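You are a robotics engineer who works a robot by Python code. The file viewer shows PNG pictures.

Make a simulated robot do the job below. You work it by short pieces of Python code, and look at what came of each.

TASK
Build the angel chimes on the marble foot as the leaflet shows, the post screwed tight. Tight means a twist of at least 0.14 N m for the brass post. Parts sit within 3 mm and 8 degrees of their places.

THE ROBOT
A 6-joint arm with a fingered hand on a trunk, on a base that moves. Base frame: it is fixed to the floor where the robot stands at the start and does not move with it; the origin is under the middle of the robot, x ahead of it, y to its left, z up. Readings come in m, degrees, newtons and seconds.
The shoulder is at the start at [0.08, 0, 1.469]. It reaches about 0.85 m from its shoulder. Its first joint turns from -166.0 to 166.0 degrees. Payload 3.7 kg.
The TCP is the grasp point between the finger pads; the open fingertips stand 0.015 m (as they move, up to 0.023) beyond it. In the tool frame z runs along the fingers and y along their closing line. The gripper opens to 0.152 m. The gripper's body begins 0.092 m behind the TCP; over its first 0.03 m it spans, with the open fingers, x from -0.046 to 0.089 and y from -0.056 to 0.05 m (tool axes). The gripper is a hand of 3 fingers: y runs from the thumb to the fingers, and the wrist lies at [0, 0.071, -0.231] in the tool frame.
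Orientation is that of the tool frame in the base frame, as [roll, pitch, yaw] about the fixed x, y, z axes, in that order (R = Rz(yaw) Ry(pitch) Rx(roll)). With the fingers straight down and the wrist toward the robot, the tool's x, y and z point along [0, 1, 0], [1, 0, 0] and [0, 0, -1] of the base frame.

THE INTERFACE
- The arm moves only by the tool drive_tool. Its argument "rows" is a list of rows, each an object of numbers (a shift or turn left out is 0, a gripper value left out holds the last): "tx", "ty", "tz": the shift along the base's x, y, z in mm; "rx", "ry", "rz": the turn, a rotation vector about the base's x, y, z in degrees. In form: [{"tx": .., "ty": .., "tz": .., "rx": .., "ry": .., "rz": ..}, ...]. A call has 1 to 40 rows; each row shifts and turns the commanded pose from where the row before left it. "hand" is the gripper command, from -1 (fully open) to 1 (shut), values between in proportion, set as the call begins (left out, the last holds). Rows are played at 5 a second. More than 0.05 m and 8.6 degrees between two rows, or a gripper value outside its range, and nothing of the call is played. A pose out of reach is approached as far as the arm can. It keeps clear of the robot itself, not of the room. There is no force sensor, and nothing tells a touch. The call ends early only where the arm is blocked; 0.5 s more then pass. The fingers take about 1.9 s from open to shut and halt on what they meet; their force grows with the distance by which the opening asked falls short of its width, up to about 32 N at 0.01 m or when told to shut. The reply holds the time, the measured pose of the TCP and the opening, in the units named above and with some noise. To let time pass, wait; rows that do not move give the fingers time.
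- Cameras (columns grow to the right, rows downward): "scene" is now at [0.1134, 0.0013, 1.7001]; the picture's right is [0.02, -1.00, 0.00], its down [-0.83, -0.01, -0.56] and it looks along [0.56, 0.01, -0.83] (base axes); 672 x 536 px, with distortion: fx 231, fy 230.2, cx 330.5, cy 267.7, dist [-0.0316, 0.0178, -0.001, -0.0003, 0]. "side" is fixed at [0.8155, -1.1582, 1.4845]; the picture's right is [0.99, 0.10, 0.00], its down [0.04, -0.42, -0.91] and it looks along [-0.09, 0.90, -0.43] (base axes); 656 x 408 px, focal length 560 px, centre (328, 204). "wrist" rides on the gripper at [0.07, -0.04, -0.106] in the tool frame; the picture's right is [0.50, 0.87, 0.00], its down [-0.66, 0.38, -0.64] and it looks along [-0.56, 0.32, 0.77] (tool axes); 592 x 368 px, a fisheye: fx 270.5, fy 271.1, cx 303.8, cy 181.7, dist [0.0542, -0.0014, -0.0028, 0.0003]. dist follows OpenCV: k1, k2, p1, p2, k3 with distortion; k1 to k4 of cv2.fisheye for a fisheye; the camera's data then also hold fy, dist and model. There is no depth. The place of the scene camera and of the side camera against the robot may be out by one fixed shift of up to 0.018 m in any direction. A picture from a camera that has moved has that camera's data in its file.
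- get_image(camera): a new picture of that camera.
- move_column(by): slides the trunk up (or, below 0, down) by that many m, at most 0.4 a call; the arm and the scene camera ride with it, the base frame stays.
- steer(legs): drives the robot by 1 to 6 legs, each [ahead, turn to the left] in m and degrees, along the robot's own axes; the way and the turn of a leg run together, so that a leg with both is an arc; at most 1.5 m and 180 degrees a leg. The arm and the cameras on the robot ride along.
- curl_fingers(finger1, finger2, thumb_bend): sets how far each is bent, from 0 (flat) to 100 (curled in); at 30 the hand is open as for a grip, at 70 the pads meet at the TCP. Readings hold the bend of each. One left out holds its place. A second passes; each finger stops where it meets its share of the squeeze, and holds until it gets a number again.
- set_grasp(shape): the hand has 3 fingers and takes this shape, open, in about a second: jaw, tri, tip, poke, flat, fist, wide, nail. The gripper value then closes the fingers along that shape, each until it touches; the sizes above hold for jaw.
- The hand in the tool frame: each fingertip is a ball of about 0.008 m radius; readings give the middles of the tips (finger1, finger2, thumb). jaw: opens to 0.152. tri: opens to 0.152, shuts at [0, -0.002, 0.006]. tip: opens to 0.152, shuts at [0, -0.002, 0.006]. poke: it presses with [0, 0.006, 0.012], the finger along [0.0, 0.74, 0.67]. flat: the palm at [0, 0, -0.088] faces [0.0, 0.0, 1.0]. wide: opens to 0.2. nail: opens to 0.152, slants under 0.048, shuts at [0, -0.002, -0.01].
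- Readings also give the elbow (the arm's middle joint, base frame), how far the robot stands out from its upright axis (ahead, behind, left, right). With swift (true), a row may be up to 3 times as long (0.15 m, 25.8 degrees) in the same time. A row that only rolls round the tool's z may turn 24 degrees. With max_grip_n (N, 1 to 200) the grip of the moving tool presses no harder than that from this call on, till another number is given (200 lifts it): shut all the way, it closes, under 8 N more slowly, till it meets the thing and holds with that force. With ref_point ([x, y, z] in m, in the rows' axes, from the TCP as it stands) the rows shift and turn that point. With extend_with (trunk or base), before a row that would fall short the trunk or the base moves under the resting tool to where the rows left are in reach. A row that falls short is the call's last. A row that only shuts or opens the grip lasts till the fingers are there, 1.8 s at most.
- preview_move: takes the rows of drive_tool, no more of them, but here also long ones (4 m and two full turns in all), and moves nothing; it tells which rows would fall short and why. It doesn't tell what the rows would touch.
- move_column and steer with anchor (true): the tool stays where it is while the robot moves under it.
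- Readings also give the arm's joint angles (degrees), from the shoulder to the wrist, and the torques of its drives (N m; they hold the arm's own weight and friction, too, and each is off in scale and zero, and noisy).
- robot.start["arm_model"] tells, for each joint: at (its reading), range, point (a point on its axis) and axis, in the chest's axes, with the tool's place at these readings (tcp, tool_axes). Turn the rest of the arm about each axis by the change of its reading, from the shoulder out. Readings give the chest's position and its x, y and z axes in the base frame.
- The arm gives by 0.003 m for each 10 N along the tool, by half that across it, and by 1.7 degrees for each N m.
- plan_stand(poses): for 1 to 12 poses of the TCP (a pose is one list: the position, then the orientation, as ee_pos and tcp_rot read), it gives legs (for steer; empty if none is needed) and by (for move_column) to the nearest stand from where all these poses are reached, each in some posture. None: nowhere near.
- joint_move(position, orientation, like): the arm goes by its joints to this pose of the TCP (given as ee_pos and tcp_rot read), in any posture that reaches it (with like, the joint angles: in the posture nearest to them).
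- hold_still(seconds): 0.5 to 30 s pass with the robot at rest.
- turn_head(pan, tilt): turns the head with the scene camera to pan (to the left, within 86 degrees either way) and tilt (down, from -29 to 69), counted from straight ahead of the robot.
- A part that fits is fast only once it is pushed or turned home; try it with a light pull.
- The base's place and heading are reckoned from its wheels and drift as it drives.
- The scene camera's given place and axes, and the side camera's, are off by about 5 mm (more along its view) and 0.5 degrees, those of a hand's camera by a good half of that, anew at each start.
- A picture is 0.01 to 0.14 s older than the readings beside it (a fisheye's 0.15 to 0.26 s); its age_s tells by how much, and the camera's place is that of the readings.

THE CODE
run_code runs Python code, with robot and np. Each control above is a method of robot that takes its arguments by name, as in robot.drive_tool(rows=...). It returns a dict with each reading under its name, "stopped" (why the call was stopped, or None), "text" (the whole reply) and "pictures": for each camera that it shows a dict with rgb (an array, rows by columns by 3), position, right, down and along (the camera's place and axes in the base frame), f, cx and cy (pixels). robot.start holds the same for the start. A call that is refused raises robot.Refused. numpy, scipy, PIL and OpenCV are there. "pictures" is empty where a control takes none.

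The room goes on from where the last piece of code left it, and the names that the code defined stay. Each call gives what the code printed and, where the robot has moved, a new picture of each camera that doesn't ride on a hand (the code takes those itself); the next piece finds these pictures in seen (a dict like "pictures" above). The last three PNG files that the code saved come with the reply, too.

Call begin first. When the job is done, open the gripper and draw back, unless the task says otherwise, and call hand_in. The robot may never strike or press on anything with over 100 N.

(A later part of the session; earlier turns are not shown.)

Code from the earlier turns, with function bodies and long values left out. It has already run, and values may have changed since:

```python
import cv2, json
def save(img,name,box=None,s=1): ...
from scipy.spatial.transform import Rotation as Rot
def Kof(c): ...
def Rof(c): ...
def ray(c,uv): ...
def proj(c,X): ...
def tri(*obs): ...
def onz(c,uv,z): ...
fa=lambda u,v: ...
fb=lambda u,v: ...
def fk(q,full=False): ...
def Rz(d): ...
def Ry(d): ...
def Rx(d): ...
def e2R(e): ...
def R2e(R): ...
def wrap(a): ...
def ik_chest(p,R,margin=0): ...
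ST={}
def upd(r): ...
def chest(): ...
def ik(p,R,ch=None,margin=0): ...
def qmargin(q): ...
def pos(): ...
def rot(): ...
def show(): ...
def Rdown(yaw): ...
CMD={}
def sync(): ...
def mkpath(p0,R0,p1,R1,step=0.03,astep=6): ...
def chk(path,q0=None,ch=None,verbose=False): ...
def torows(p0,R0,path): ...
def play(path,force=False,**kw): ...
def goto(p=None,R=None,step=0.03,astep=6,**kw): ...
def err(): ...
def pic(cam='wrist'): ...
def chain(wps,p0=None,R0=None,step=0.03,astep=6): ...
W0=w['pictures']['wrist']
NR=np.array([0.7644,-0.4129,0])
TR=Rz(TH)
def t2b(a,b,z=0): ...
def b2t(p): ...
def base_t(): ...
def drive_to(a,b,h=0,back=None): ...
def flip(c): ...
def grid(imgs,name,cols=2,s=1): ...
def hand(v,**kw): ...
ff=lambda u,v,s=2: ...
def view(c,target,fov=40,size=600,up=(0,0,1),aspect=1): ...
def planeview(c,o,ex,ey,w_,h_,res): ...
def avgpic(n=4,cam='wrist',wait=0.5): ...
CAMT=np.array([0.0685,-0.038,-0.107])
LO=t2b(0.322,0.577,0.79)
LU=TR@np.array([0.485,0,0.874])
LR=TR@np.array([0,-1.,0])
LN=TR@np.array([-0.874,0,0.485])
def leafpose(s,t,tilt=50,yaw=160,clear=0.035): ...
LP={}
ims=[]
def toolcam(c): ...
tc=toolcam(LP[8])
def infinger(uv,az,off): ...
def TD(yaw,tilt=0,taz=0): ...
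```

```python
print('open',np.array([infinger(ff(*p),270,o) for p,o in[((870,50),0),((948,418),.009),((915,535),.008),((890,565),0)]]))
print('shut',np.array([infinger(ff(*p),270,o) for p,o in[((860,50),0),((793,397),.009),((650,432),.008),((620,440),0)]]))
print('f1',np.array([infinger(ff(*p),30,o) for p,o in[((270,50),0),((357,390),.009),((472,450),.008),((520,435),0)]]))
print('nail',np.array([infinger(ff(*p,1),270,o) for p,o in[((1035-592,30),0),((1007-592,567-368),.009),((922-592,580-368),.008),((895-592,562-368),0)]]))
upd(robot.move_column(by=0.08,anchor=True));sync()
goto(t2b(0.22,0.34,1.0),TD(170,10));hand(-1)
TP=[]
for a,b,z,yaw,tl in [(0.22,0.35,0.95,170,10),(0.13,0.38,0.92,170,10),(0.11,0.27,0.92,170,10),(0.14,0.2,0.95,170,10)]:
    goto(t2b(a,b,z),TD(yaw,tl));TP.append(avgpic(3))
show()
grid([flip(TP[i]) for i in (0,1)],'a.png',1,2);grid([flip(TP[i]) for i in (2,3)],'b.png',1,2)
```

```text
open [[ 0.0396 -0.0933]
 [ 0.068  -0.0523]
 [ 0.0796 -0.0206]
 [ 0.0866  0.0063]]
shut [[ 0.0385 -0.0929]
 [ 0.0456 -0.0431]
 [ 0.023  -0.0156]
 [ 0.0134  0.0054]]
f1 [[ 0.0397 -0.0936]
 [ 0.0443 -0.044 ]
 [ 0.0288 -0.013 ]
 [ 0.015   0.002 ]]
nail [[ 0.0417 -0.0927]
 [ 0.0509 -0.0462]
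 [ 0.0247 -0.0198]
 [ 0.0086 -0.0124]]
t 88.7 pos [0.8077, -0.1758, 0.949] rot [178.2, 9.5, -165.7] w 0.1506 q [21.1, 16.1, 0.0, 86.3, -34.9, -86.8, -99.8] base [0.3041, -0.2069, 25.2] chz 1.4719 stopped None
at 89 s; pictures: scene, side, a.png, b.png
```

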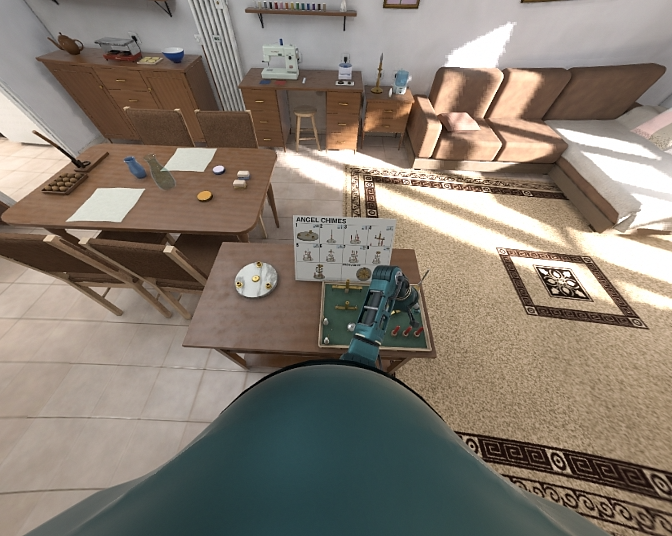

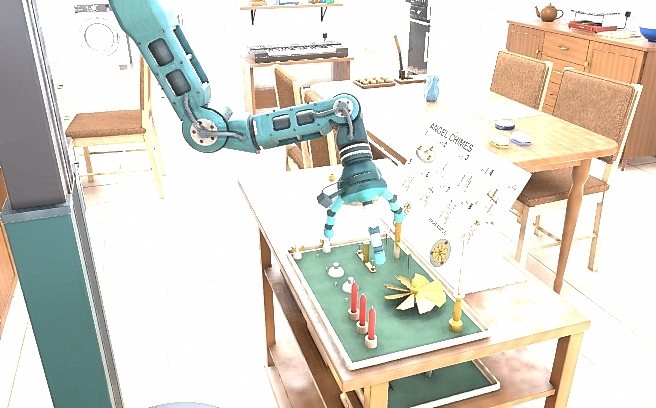

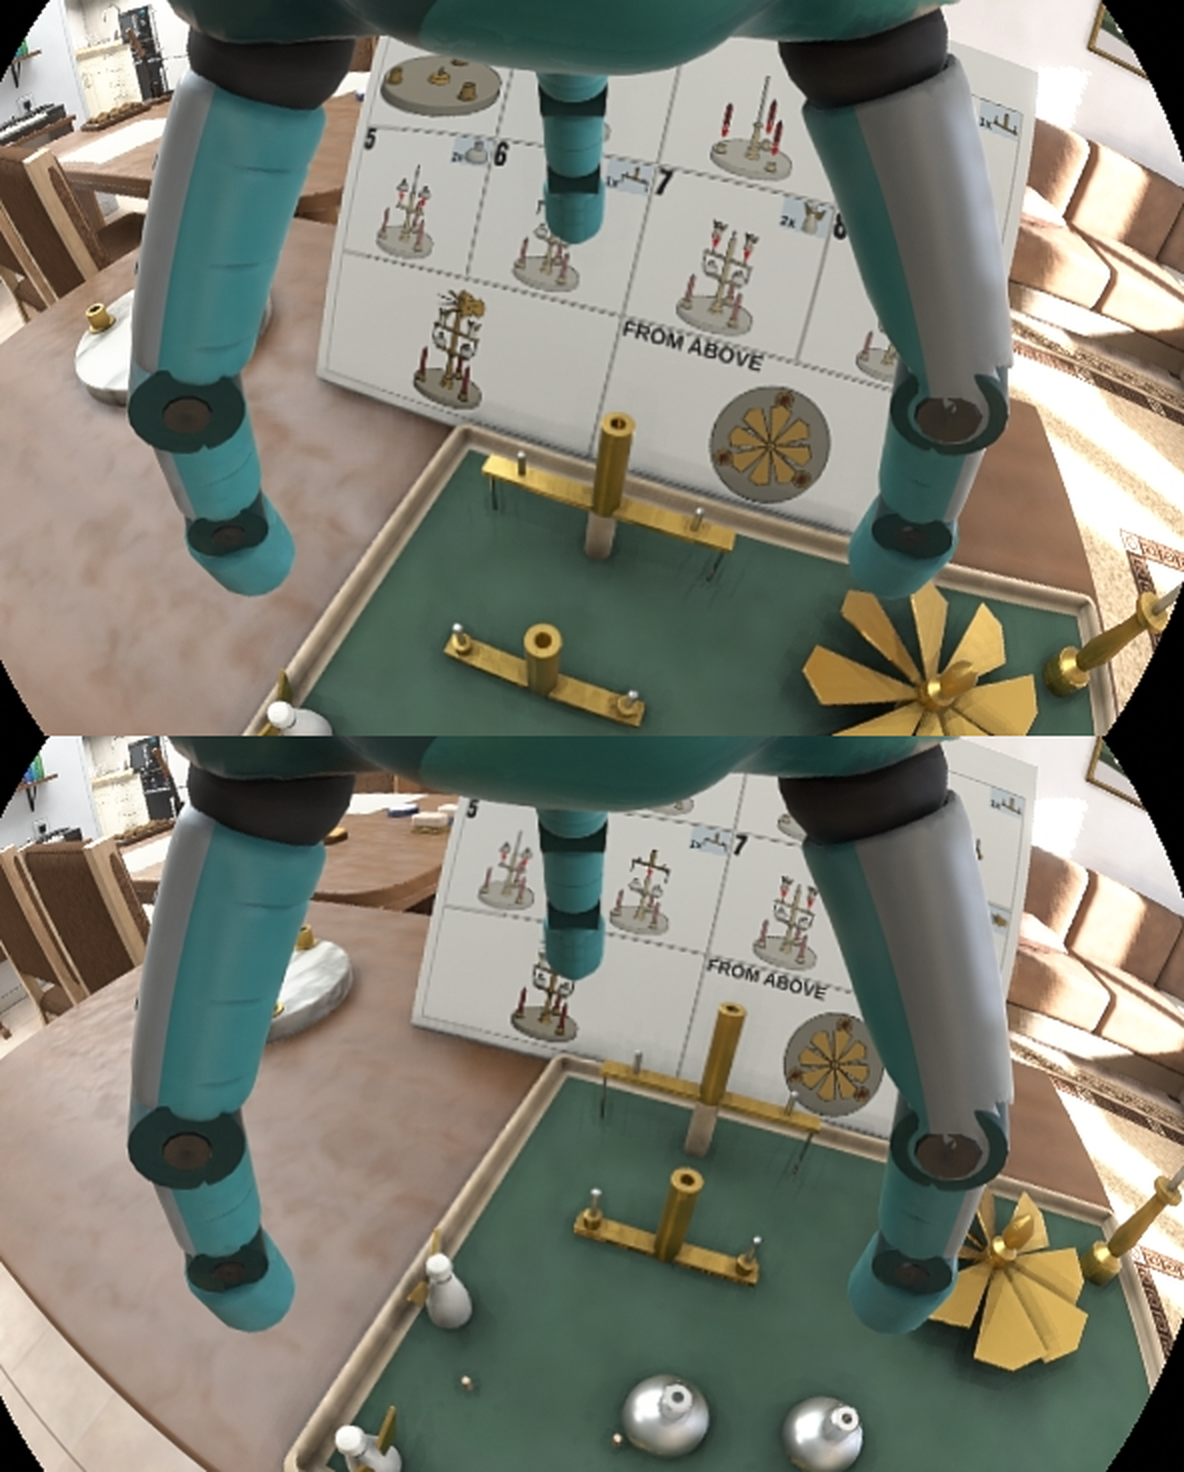

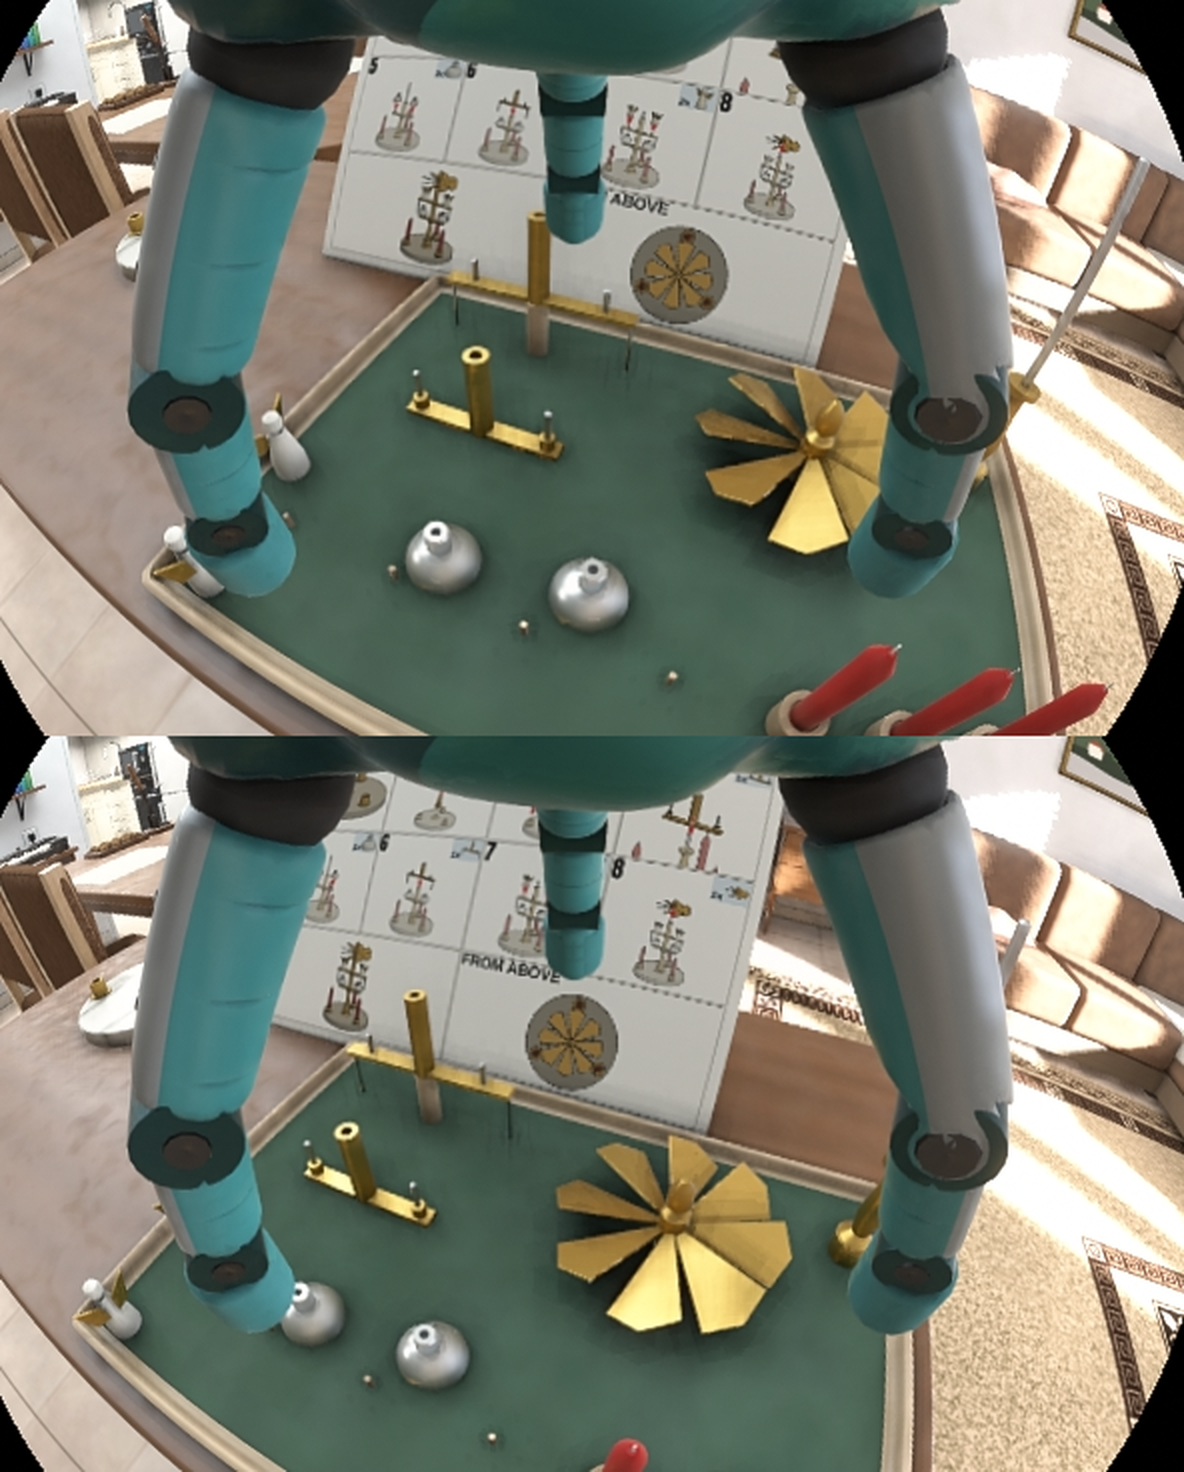

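```python
rs=[robot.hold_still(seconds=0.5) for i in range(6)]
print(np.array([r['ee_pos']+r['tcp_rot'] for r in rs]));print(np.array([r['joint angles'] for r in rs]))
cs=[pic() for i in range(5)]
print(np.array([np.r_[k['position'],k['right'],k['along']] for k in cs]))
print(CMD['p'],R2e(CMD['R']))
cp,cR=chest();T=fk(np.mean([r['joint angles'] for r in rs],0));print(cp+cR@T[:3,3],R2e(cR@T[:3,:3]))
print(np.std([k['rgb'].astype(float) for k in cs],0).mean())
print(robot.get_image(camera='wrist')['text'])
```

```text
[[   0.8077   -0.1759    0.9491  178.3       9.5    -165.5   ]
 [   0.8077   -0.1758    0.9491  178.3       9.5    -165.5   ]
 [   0.8077   -0.1759    0.949   178.3       9.5    -165.5   ]
 [   0.8077   -0.1759    0.949   178.3       9.5    -165.5   ]
 [   0.8077   -0.1759    0.949   178.3       9.5    -165.5   ]
 [   0.8077   -0.1759    0.949   178.3       9.5    -165.5   ]]
[[ 21.1  16.1   0.   86.3 -34.9 -86.8 -99.8]
 [ 21.1  16.1   0.   86.3 -34.9 -86.8 -99.8]
 [ 21.1  16.1   0.   86.3 -34.9 -86.8 -99.8]
 [ 21.1  16.1   0.   86.3 -34.9 -86.8 -99.8]
 [ 21.1  16.1   0.   86.3 -34.9 -86.8 -99.8]
 [ 21.1  16.1   0.   86.3 -34.9 -86.8 -99.8]]
[[ 0.7345 -0.2377  1.0423 -0.697   0.715  -0.0546  0.5662  0.5019 -0.654 ]
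 [ 0.7345 -0.2377  1.0423 -0.697   0.715  -0.0546  0.5662  0.5019 -0.654 ]
 [ 0.7345 -0.2377  1.0423 -0.697   0.715  -0.0546  0.5662  0.5019 -0.654 ]
 [ 0.7345 -0.2377  1.0423 -0.697   0.715  -0.0546  0.5662  0.5019 -0.654 ]
 [ 0.7345 -0.2377  1.0423 -0.697   0.715  -0.0546  0.5662  0.5019 -0.654 ]]
[ 0.8078 -0.1727  0.95  ] [ 178.2462    9.8466 -165.4011]
[ 0.8086 -0.1751  0.9491] [ 178.2221    9.4332 -165.6187]
5.141359340603474
taken
at 92 s; pictures: scene, side
```

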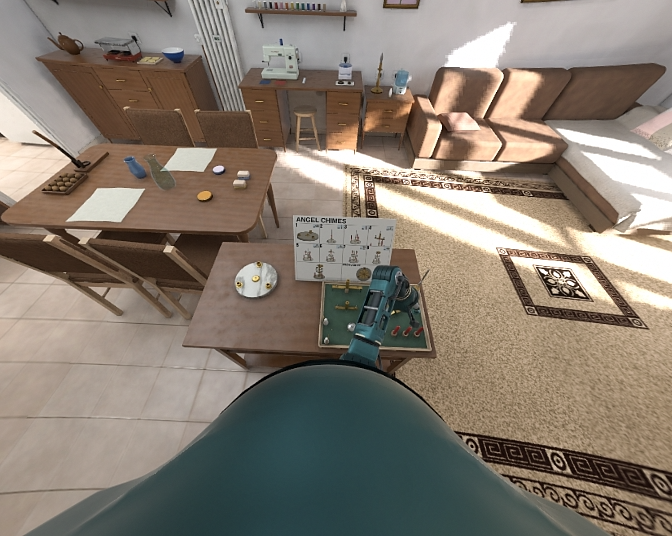

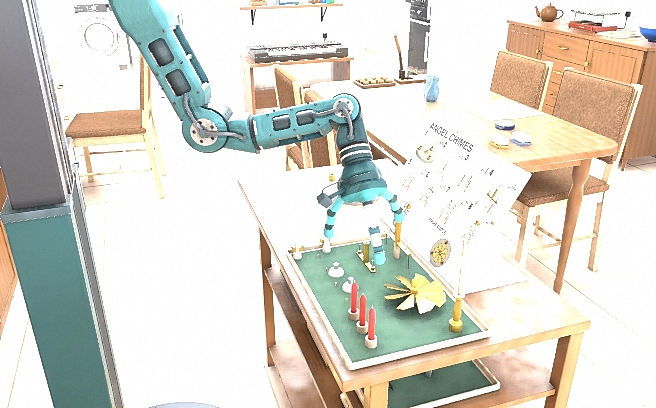

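```python
lib=r'''
FAZ=(30,150,270)
def handspheres(width,shape='tip'):
    rt=0.008+width/2;k=np.clip((rt-0.012)/0.072,0,1)
    kn=(0.045+0.023*k,-0.043-0.009*k);j2=(0.025+0.055*k,-0.015-0.005*k);tp=(rt,0.006)
    if shape=='nail' and width<0.048: kn=(0.051+0.02*k,-0.046);j2=(0.025+0.07*k,-0.02);tp=(rt,-0.01)
    ch=[((0.039,-0.093),0.013),(kn,0.0115),(j2,0.0095),(tp,0.008)];S=[]
    for az in FAZ:
        e=np.array([np.cos(np.radians(az)),np.sin(np.radians(az))])
        for (a,ra),(b,rb) in zip(ch[:-1],ch[1:]):
            for t in np.linspace(0,1,6):
                r=a[0]+(b[0]-a[0])*t;S.append([r*e[0],r*e[1],a[1]+(b[1]-a[1])*t,ra+(rb-ra)*t])
    for az in range(0,360,30):
        for z in(-0.103,-0.125): S.append([0.037*np.cos(np.radians(az)),0.037*np.sin(np.radians(az)),z,0.015])
    for az in range(0,360,60): S.append([0.018*np.cos(np.radians(az)),0.018*np.sin(np.radians(az)),-0.103,0.015])
    S.append([0,0,-0.103,0.015])
    S+=[[0.076,-0.044,-0.115,0.022],[0.05,-0.028,-0.135,0.015],[0,0.0,-0.15,0.04],[0,0.025,-0.177,0.042],[0,0.05,-0.205,0.042],[0,0.071,-0.231,0.048]]
    return np.array(S)
def allspheres(p,R,width,q=None,shape='tip',ch=None):
    S=handspheres(width,shape);X=np.c_[S[:,:3]@R.T+p,S[:,3]]
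    if q is not None:
        cp,cR=ch if ch is not None else chest();T,ps=fk(q,True);A=[]
        for t in np.linspace(0,1,7):
            A.append(np.r_[cp+cR@(ps[3]*(1-t)+ps[4]*t),0.045]);A.append(np.r_[cp+cR@(ps[1]*(1-t)+ps[2]*t),0.058])
        X=np.r_[X,A]
    return X
def dcyl(X,a,b,r,z0,z1):
    dr=np.hypot(X[:,0]-a,X[:,1]-b)-r;dz=np.maximum(z0-X[:,2],X[:,2]-z1)
    return np.minimum(np.maximum(dr,dz),0)+np.hypot(np.maximum(dr,0),np.maximum(dz,0))-X[:,3]
def dbox(X,c,h,R=np.eye(3)):
    q=np.abs((X[:,:3]-c)@R)-h
    return np.linalg.norm(np.maximum(q,0),axis=1)+np.minimum(q.max(1),0)-X[:,3]
def clearance(X,skip=()):
    X=np.c_[(X[:,:3]-NR)@TR,X[:,3]];out={}
    for n,o in OBS.items():
        if any(n.startswith(s) for s in skip): continue
        out[n]=(dcyl(X,*o[1:]) if o[0]=='c' else dbox(X,*o[1:])).min()
    n=min(out,key=out.get);return out[n],n
def pathclear(path,width,skip=(),shape='tip',q0=None,ch=None):
    q=np.array(ST['joint angles'] if q0 is None else q0);best=(9,None,None)
    for k,(p,R) in enumerate(path):
        so=ik(p,R,ch)
        if so: q=min(so,key=lambda s:np.abs(s-q).sum())
        d,n=clearance(allspheres(p,R,width,q,shape,ch),skip)
        if d<best[0]: best=(round(float(d),4),n,k)
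    return best
'''
open('lib4.py','w').write(lib);exec(lib)
OBS={'table':('b',np.array([0.265,0.49,0.395]),np.array([0.265,0.495,0.395])),
'leaf':('b',np.array([0.395+0.004,0.368,0.9215]),np.array([0.005,0.212,0.152]),Ry(29)),
'post':('c',0.254,0.056,0.014,0.79,1.01),'arm2':('c',0.267,0.345,0.065,0.79,0.90),'arm1':('c',0.185,0.348,0.05,0.79,0.85),
'fan':('c',0.217,0.167,0.065,0.79,0.86),'cand':('b',np.array([0.08,0.11,0.84]),np.array([0.012,0.06,0.05])),'foot':('c',0.31,0.756,0.093,0.79,0.83),
'tray':('b',np.array([0.165,0.235,0.8]),np.array([0.15,0.22,0.035]))}
rg=np.random.default_rng(1);cand=[]
while len(cand)<300:
    p=t2b(rg.uniform(0.1,0.3),rg.uniform(0.22,0.55),rg.uniform(0.93,1.1));R=TD(rg.uniform(90,280),rg.uniform(0,70),rg.uniform(-50,50))
    so=[q for q in ik(p,R,margin=6) if q[3]>22 and q[5]<-20]
    if not so: continue
    cam=p+R@CAMT;tg=t2b(0.36,0.37,0.87)-cam;ax=R@np.array([-0.56,0.32,0.77])
    if tg@ax/np.linalg.norm(tg)<np.cos(np.radians(35)): continue
    if clearance(allspheres(p,R,0.152,so[0]))[0]<0.04: continue
    cand.append((p,R,so[0]))
sel=[cand[0]]
while len(sel)<14:
    sel.append(max(cand,key=lambda k:min(Rot.from_matrix(k[1]@s[1].T).magnitude() for s in sel)))
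sel.sort(key=lambda k:k[2][6]%360)
p0,R0,q0=CMD['p'],CMD['R'],ST['joint angles']
for p,R,q in sel:
    print(b2t(p).round(2),q.round(0))
```

```text
[0.2  0.43 0.96] [ -33.   33.    0.   29.  -56. -106.   28.]
[0.21 0.23 1.07] [ 48.  13.   0.  72. 109. -65. 104.]
[0.2  0.25 1.09] [ 15.   6.   0. 118.  -0. -56. 156.]
[0.27 0.37 1.05] [   4.   29.    0.   89.   -7.  -77. -164.]
[0.25 0.22 0.96] [  30.   18.    0.   77.    7.  -46. -130.]
[0.16 0.28 1.08] [  -4.   -2.    0.  118.  -61.  -63. -120.]
[0.21 0.25 1.03] [  39.   13.    0.   92.   22.  -73. -106.]
[0.27 0.3  0.99] [  3.  42.   0.  51. -41. -89. -93.]
[0.18 0.52 0.98] [ -44.    5.    0.   65. -115.  -70.  -77.]
[0.28 0.34 1.03] [ 26.  36.   0.  56.  28. -98. -59.]
[0.16 0.35 1.  ] [-15.   1.   0. 102. -63. -93. -58.]
[0.17 0.28 1.07] [  8. -15.   0. 112. -78. -35. -54.]
[0.29 0.42 0.97] [ -11.   46.    0.   39.  -33. -104.  -30.]
[0.27 0.36 1.02] [  9.  16.   0.  96.   3. -99. -13.]
at 92 s; pictures: none, as the robot has not moved
```

```python
lib=r'''
def fkw(q,ch=None):
    cp,cR=ch if ch is not None else chest();T=fk(q);return cp+cR@T[:3,3],cR@T[:3,:3]
def qcmd():
    q=np.array(ST['joint angles']);so=ik(CMD['p'],CMD['R'])
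    return min(so,key=lambda s:np.abs(s-q).sum()) if so else q
def jpath(q1,q0=None,step=0.03,astep=6,ch=None):
    q0=qcmd() if q0 is None else np.array(q0);n=max(2,int(np.abs(q1-q0).max()/8)+1)
    while True:
        P_=[fkw(q0+(q1-q0)*i/n,ch) for i in range(n+1)]
        if all(np.linalg.norm(a[0]-b[0])<=step and Rot.from_matrix(a[1]@b[1].T).magnitude()<=np.radians(astep) for a,b in zip(P_[:-1],P_[1:])): return P_[1:]
        n=int(n*1.2)+1
'''
open('lib5.py','w').write(lib);exec(lib)
CP=[]
order=[4,5,3,6,7,8,10,11,9,12,13,0]
for i in order:
    p,R,q=sel[i]
    path=jpath(q);cl=pathclear(path,0.152)
    if cl[0]<0.025: print(i,'skip',cl);continue
    r=play(path)
    if r['stopped']:break
    CP.append(avgpic(2,wait=0.7));print(i,cl,*err(),np.abs(np.array(ST['joint angles'])-q).max().round(1))
grid([flip(k) for k in CP],'a.png',3,0.8)
```

```text
4 (0.0525, 'fan', 9) [1.0578 2.2343 1.1208] [-0.2878  0.1415 -0.3401] 1.0
5 (0.0543, 'fan', 0) [-0.5196  1.3444  0.8817] [-0.2176  0.0939 -0.4286] 0.9
3 (0.0957, 'leaf', 10) [ 1.4718 -2.1618  0.4568] [-0.2765 -0.17   -0.0714] 0.3
6 (0.0882, 'arm2', 11) [ 0.7578 -0.382   0.109 ] [-0.3099  0.0912  0.1919] 0.4
7 (0.0527, 'arm2', 7) [ 2.4178  1.1125 -0.058 ] [-0.1285  0.0575  0.0049] 1.8
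8 (0.0271, 'arm2', 7) [ 1.3986 -0.2591  1.7082] [-0.1097 -0.0911 -0.4295] 0.4
10 (0.0761, 'arm1', 10) [1.2697 0.1232 1.1433] [-0.1433  0.1798 -0.1405] 0.3
11 (0.0753, 'arm2', 1) [0.2938 1.8166 0.742 ] [ 0.0845  0.2398 -0.4774] 1.4
9 skip (-0.0058, 'arm2', 21)
12 skip (0.0019, 'arm2', 9)
13 (0.0418, 'arm2', 22) [ 0.9141  0.1149 -0.5286] [ 0.1658 -0.2067  0.1853] 0.6
0 skip (0.003, 'arm2', 2)
at 133 s; pictures: scene, side, a.png
```

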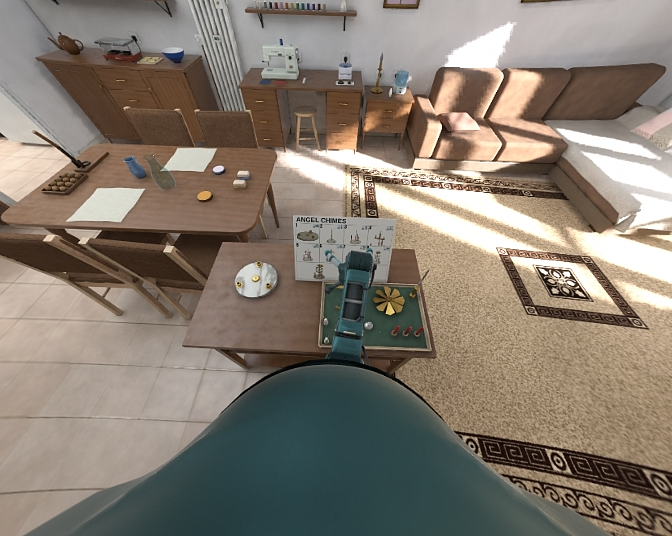

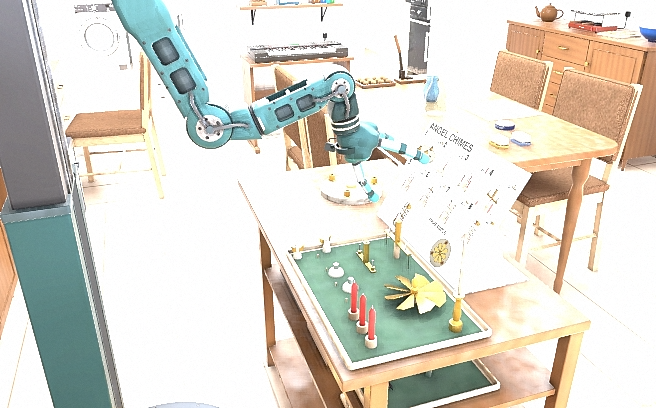

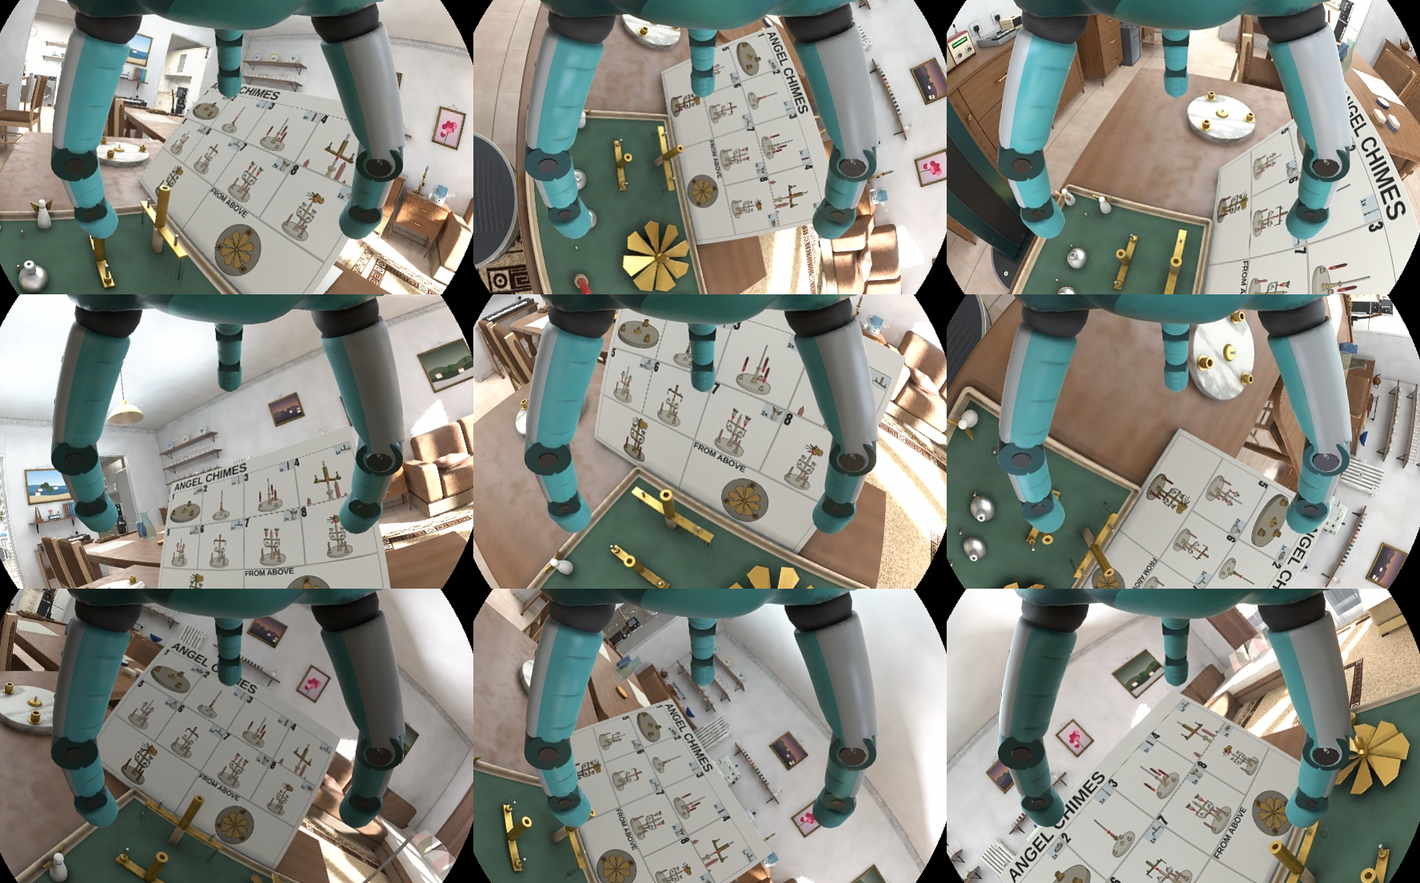

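```python
from scipy.optimize import least_squares
def handmask(c,width,grow=0.004):
    t=toolcam(c);m=np.zeros((368,592),np.uint8)
    for s in handspheres(width)[:-6]:
        d=np.linalg.norm(s[:3]-t['position']);uv=proj(t,s[:3]);r=290*np.arcsin(min(1,(s[3]+grow)/d))
        cv2.circle(m,(int(uv[0]),int(uv[1])),int(r),255,-1)
    u,v=np.meshgrid(np.arange(592),np.arange(368));m[np.hypot(u-303.8,v-181.7)>300]=255
    return m
views=[(k,0.152) for k in CP+TP]+[(LP[i],0.006) for i in range(10)]
RES=0.0005
def rect(c,wd,LO=LO,LR=LR,LU=LU):
    g=dict(c);g['rgb']=cv2.cvtColor(c['rgb'],cv2.COLOR_RGB2GRAY).astype(np.float32)
    I=planeview(g,LO+LU*0.31-LR*0.01,LR,-LU,0.44,0.32,RES)
    g['rgb']=(255-handmask(c,wd)).astype(np.float32);M=planeview(g,LO+LU*0.31-LR*0.01,LR,-LU,0.44,0.32,RES)>200
    return I,M
RS=[rect(*v) for v in views]
grid([np.dstack([(I*M).clip(0,255).astype(np.uint8)]*3) for I,M in RS[:12]],'a.png',4,0.45)
```

```text
at 133 s; pictures: a.png
```

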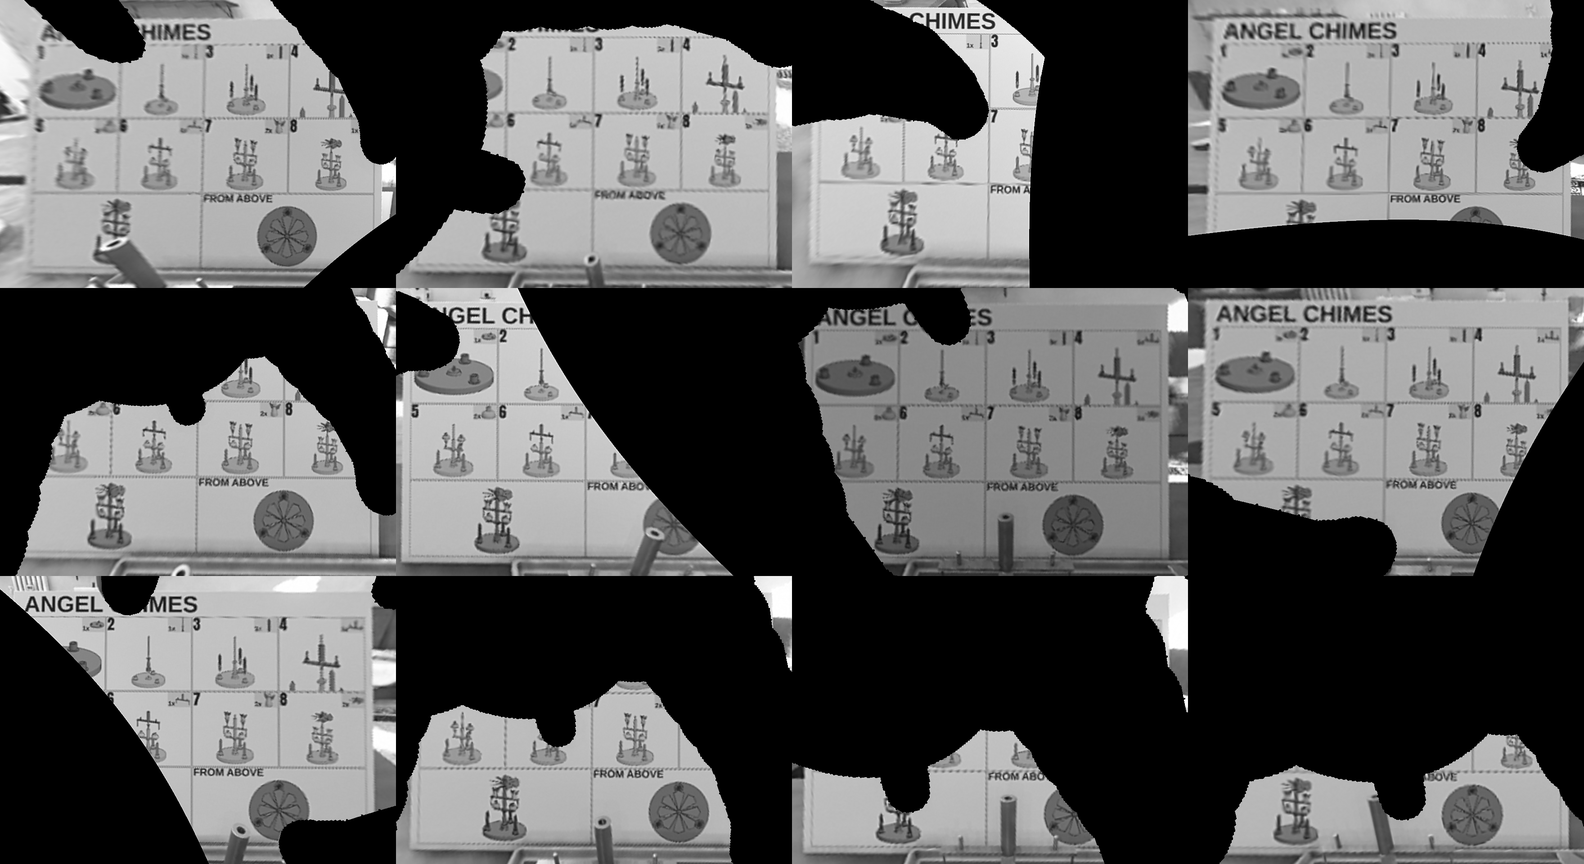

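```python
def subpix(r):
    j,i=np.unravel_index(np.argmax(r),r.shape)
    if not(0<i<r.shape[1]-1 and 0<j<r.shape[0]-1): return None
    dx=(r[j,i-1]-r[j,i+1])/(2*(r[j,i-1]-2*r[j,i]+r[j,i+1]));dy=(r[j-1,i]-r[j+1,i])/(2*(r[j-1,i]-2*r[j,i]+r[j+1,i]))
    return i+dx,j+dy,r[j,i]
def track(cams,LO,LR,LU,sr,H=22):
    RS=[rect(c,wd,LO,LR,LU) for c,wd in cams];RS=[(cv2.GaussianBlur(I,(0,0),1.5),M) for I,M in RS]
    feats=[];taken=np.zeros((640,880),np.uint8)
    for ref in (7,6,3,4,9):
        I,M=RS[ref];m=cv2.erode(M.astype(np.uint8),np.ones((2*H+5,2*H+5),np.uint8));m[:55]=0;m[560:]=0;m[:,:75]=0;m[:,790:]=0;m[470:,400:490]=0;m[taken>0]=0
        g=cv2.goodFeaturesToTrack(I,60,0.04,34,mask=m,blockSize=21)
        for u,v in ([] if g is None else g[:,0].astype(int)): feats.append((ref,u,v));cv2.circle(taken,(int(u),int(v)),34,1,-1)
    obs=[];X0=[]
    tw=lambda u,v:LO+LU*(0.31-v*RES)+LR*(u*RES-0.01)
    for f,(ref,u,v) in enumerate(feats):
        T=RS[ref][0][v-H:v+H+1,u-H:u+H+1];X0.append(tw(u,v))
        for k,(I,M) in enumerate(RS):
            x0,y0=max(0,u-H-sr),max(0,v-H-sr);r=cv2.matchTemplate(I[y0:v+H+sr+1,x0:u+H+sr+1],T,cv2.TM_CCOEFF_NORMED);s=subpix(r)
            if s is None or s[2]<0.88: continue
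            uu,vv=x0+s[0]+H,y0+s[1]+H
            if M[int(vv)-H:int(vv)+H,int(uu)-H:int(uu)+H].mean()<0.99: continue
            obs.append((k,f,*proj(cams[k][0],tw(uu,vv))))
    return np.array(obs),np.array(X0)
def adj(c,hx,e=np.zeros(6)):
    k=dict(c);R=Rof(c).T
    k['position']=c['position']+R@hx[:3]+e[:3];R2=Rot.from_rotvec(e[3:]).as_matrix()@R@Rot.from_rotvec(hx[3:]).as_matrix()
    k['right'],k['down'],k['along']=R2.T;return k
from scipy.sparse import lil_matrix
def ba(obs,X0,cams,sp=0.0006,sr=np.radians(0.12)):
    n=len(cams);ko=obs[:,0].astype(int);fo=obs[:,1].astype(int)
    def res(x):
        hx=x[:6]*1e-3;E=x[6:6+6*n].reshape(n,6)*1e-3;X=X0+x[6+6*n:].reshape(-1,3)*1e-3;o=np.zeros((len(obs),2))
        for k in range(n):
            m=ko==k
            if m.any(): o[m]=(proj(adj(cams[k],hx,E[k]),X[fo[m]])-obs[m,2:])/0.2
        return np.r_[o.ravel(),(E/np.array([sp]*3+[sr]*3)).ravel(),x[6+6*n:]/30]
    N=6+6*n+X0.size;J=lil_matrix((2*len(obs)+N-6,N))
    for i,(k,f) in enumerate(zip(ko,fo)):
        J[2*i:2*i+2,:6]=1;J[2*i:2*i+2,6+6*k:12+6*k]=1;J[2*i:2*i+2,6+6*n+3*f:9+6*n+3*f]=1
    for i in range(N-6):J[2*len(obs)+i,6+i]=1
    from scipy.optimize._numdiff import approx_derivative,group_columns
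    Js=J.tocsr();gr=group_columns(Js);x=np.zeros(N)
    for it in range(10):
        r=res(x);Jm=approx_derivative(res,x,method='2-point',abs_step=1e-4,sparsity=(Js,gr)).toarray()
        wt=np.ones(len(r));wt[:2*len(obs)]=1/np.sqrt(1+(r[:2*len(obs)]/(2 if it>2 else 20))**2)
        A=Jm*wt[:,None];Hs=A.T@A;x=x-np.linalg.solve(Hs,A.T@(r*wt))
    r=res(x);cov=np.linalg.inv(Hs)
    return x[:6]*1e-3,x[6:6+6*n].reshape(n,6)*1e-3,X0+x[6+6*n:].reshape(-1,3)*1e-3,r[:2*len(obs)]*0.2,np.sqrt(np.diag(cov))[:6]
obs,X0=track(views,LO,LR,LU,45);print(len(obs),len(X0))
hx,E,X,rr,sd=ba(obs,X0,[v[0] for v in views]);print(hx*1000,sd,np.median(np.abs(rr)),E.std(0)*1000)
for it in range(2):
    cnt=np.bincount(obs[:,1].astype(int),minlength=len(X));Xg=X[cnt>=4]
    m=Xg.mean(0);nn=np.linalg.svd(Xg-m)[2][2];nn*=np.sign(nn@LN);print('flat',((Xg-m)@nn).std())
    LO2=LO-nn*((LO-m)@nn);LR2=np.cross([0,0,1],nn);LR2/=np.linalg.norm(LR2);LU2=np.cross(nn,LR2)
    cams=[(adj(v[0],hx,e),v[1]) for v,e in zip(views,E)]
    obs,X0=track(cams,LO2,LR2,LU2,6);print(len(obs),len(X0))
    hx,E,X,rr,sd=ba(obs,X0,[v[0] for v in views]);print(hx*1000,sd,np.median(np.abs(rr)),E.std(0)*1000)
print(b2t(LO2),TR.T@nn);print((E*1000).round(1))
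```

```text
939 98
[-0.9657 -0.6586 -1.479  -2.719   3.9934 -1.8747] [0.2915 0.346  0.3793 0.8279 0.8161 0.9324] 0.03989090738205903 [0.5102 0.525  0.3646 0.9088 0.9023 1.0358]
flat 0.00024384657761644107
958 99
[-0.9597 -0.8166 -1.2579 -2.8742  3.8165 -1.7556] [0.2916 0.3457 0.379  0.8284 0.8164 0.9325] 0.030204377000885074 [0.4928 0.5343 0.3739 0.9007 0.8747 1.045 ]
flat 8.822806809501939e-05
958 99
[-0.9645 -0.8279 -1.2574 -2.8833  3.8469 -1.7433] [0.2912 0.3444 0.3783 0.8276 0.8143 0.9333] 0.030276353593762906 [0.4935 0.5343 0.3686 0.9127 0.8814 1.0086]
[0.3304 0.5769 0.7851] [-0.8663  0.0061  0.4996]
[[ 0.6 -0.8  0.8  0.5  0.6  1.5]
 [-0.4  0.   0.2  0.6  0.5  0.6]
 [-0.4 -0.3  0.2 -1.6  1.5  1.9]
 [-1.   1.1 -0.2  2.1 -0.2  1.7]
 [-0.1  0.4 -0.4 -0.7 -0.5 -0. ]
 [ 0.1  0.   0.  -0.5 -1.2  0.9]
 [-0.4 -0.5  0.6 -0.3 -0.6 -1.7]
 [-0.3 -0.5 -0.1 -0.   0.6  1.1]
 [-0.9 -0.7  0.3  1.5 -0.   0.5]
 [-0.5  0.2  0.5  0.8  0.1  1.5]
 [-0.5  0.1  0.4  1.  -0.1  0.8]
 [ 0.7  0.5 -0.   0.1 -1.7 -0.8]
 [ 0.2  0.6 -0.1 -0.1 -0.5  0.5]
 [ 0.  -0.2 -0.3  0.1  1.5 -0.4]
 [ 0.3  0.3  0.4  1.4 -0.5 -0.7]
 [-0.1  0.1 -0.2 -0.1 -0.3 -0.5]
 [-0.3  0.3 -0.5  0.   0.3 -1.2]
 [ 0.5 -0.2 -0.3  0.8 -1.1 -0.8]
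 [ 0.9 -0.7 -0.6 -1.1 -0.  -1.2]
 [ 0.1 -0.4  0.  -0.4  0.2 -0.4]
 [ 0.5 -0.8 -0.  -1.3  0.8 -1. ]
 [ 0.4  0.7 -0.7 -0.7  2.2  0.1]
 [ 0.5  0.9 -0.  -0.9 -0.4 -0.4]]
at 133 s; pictures: none, as the robot has not moved
```

```python
HX=hx.copy();LMAP=dict(obs=obs,X=X,E=E)
CC=[adj(v[0],HX,e) for v,e in zip(views,E)]
mp=np.array([toolcam(k)['position'] for k in CC]);mr=Rot.from_matrix([Rof(toolcam(k)) for k in CC])
MP=mp.mean(0);MR=mr.mean().as_matrix();print(MP*1000,mp.std(0)*1000,(mr*mr.mean().inv()).as_rotvec(degrees=True).std(0))
mp2=np.array([toolcam(v[0])['position'] for v in views]);print(mp2.mean(0)*1000,mp2.std(0)*1000)
print(MR)
dt=np.array([k['tcp']-(k['position']-Rof(k).T@MR@MP) for k in CC])*1000;print(dt.std(0));
TC=dict(CC[0]);TC['position']=MP;TC['right'],TC['down'],TC['along']=MR
print('TCP in picture',proj(TC,[0,0,0.006]))
def mark(v,pts,col=(255,0,255)):
    im=v['rgb'].copy()
    for uv in np.atleast_2d(proj(v,pts)): cv2.drawMarker(im,(int(round(uv[0])),int(round(uv[1]))),col,cv2.MARKER_CROSS,9,1)
    return im
T4=CC[9:13]
f2=lambda u,v:ff(u,v%736)
PT={}
for n,o in dict(arm2top=[(0,618,423),(1,732,1010),(2,538,215),(3,414,996)],arm1top=[(0,543,640),(1,686,1180),(2,477,355),(3,347,1131)],
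  bell1=[(1,677,1398),(2,436,532),(3,301,1293)],bell2=[(1,847,1419),(2,594,570),(3,426,1336)],a1pinL=[(0,458,629),(1,596,1193),(2,416,373),(3,307,1144)],a1pinR=[(0,633,696),(1,757,1240),(2,548,414),(3,413,1185)],
  a2pinL=[(0,521,453),(1,638,1053),(2,475,261),(3,370,1037)],a2pinR=[(0,699,510),(1,794,1096),(2,607,292),(3,482,1066)],ang1=[(0,281,714),(1,438,1265),(2,271,419)],ang2=[(1,349,1439),(2,174,537),(3,92,1288)],
  fantop=[(0,968,664),(1,1028,1218),(2,833,401),(3,684,1181)],posttop=[(2,1143,160),(3,1023,925)],peg=[(1,617,1437),(2,393,569)],peg2=[(2,523,625),(3,368,1378)],candle=[(2,900,648),(3,634,1450)]).items():
    Xp,e=tri(*[(T4[i],f2(u,v)) for i,u,v in o]);PT[n]=Xp;print(n,b2t(Xp),(e*1000).round(1))
```

```text
[  70.2537  -41.098  -107.3884] [0.8443 0.9538 0.475 ] [0.0681 0.0953 0.0505]
[  69.4863  -39.5411 -106.9601] [0.9988 1.0341 0.6855]
[[ 0.5035  0.864  -0.0018]
 [-0.6599  0.3832 -0.6463]
 [-0.5577  0.3266  0.7631]]
[0.4914 0.8992 0.6571]
TCP in picture [303.6633 159.9741]
arm2top [0.2799 0.349  0.8841] [0.8 0.4 0.6 0.3]
arm1top [0.2009 0.3493 0.8406] [0.2 0.4 0.3 0.3]
bell1 [0.1178 0.3284 0.8099] [0.3 0.6 0.5]
bell2 [0.1263 0.259  0.811 ] [0.1 0.2 0.2]
a1pinL [0.2    0.3886 0.8156] [0.4 0.1 0.4 0.2]
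a1pinR [0.1998 0.3092 0.8156] [0.5 0.5 0.1 0.4]
a2pinL [0.2828 0.3937 0.8422] [0.4 0.3 0.5 0.7]
a2pinR [0.2807 0.305  0.8434] [0.6 1.  0.2 0.2]
ang1 [0.1307 0.4339 0.8242] [0.6 0.4 0.3]
ang2 [0.0539 0.4289 0.8233] [0.1 0.4 0.3]
fantop [0.2368 0.1698 0.8425] [0.7 1.2 0.8 0.3]
posttop [0.2656 0.0614 1.0002] [0.6 0.6]
peg [0.1006 0.3449 0.7927] [0.2 0.2]
peg2 [0.1002 0.2805 0.7922] [0.4 0.4]
candle [0.0931 0.1598 0.8753] [0. 0.]
at 133 s; pictures: none, as the robot has not moved
```

```python
def basepose(x,y,z,yaw,tilt=0):
    bx,by,h=ST['robot x, y, heading'];B=Rz(h);return np.array([bx,by,0])+B@np.array([x,y,z]),B@Ry(-tilt)@Rdown(yaw)
def pickq(p,R,q0=None,margin=3,ch=None):
    q0=np.array(ST['joint angles'] if q0 is None else q0);so=[q for q in ik(p,R,ch,margin) if q[3]>14]
    if not so: raise RuntimeError('no ik')
    return min(so,key=lambda s:np.abs(s-q0).sum()+(500 if s[5]>0 else 0))
def jgo(p,R,width=None,minclear=0.02,skip=(),**kw):
    path=jpath(pickq(p,R))+[(np.array(p,float),R)];cl=pathclear(path,ST['gripper_width'] if width is None else width,skip)
    if cl[0]<minclear: raise RuntimeError('clearance %s'%(cl,))
    return play(path,**kw)
goto(t2b(0.22,0.36,1.07))
jgo(*basepose(0.52,0,1.08,-135));show()
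# shelf edge from earlier calibration views
save(CP[1]['rgb'][::-1,::-1].copy(),'a.png',(0,100,200,368),4)
save(W0['rgb'],'b.png',(330,0,592,368),3)
```

```text
t 139.6 pos [0.776, 0.0144, 1.079] rot [179.8, -0.4, -110.1] w 0.1506 q [-3.3, 23.8, 0.0, 105.1, -28.5, -99.3, -143.3] base [0.3041, -0.2069, 25.2] chz 1.4719 stopped None
at 140 s; pictures: scene, side, a.png, b.png
```

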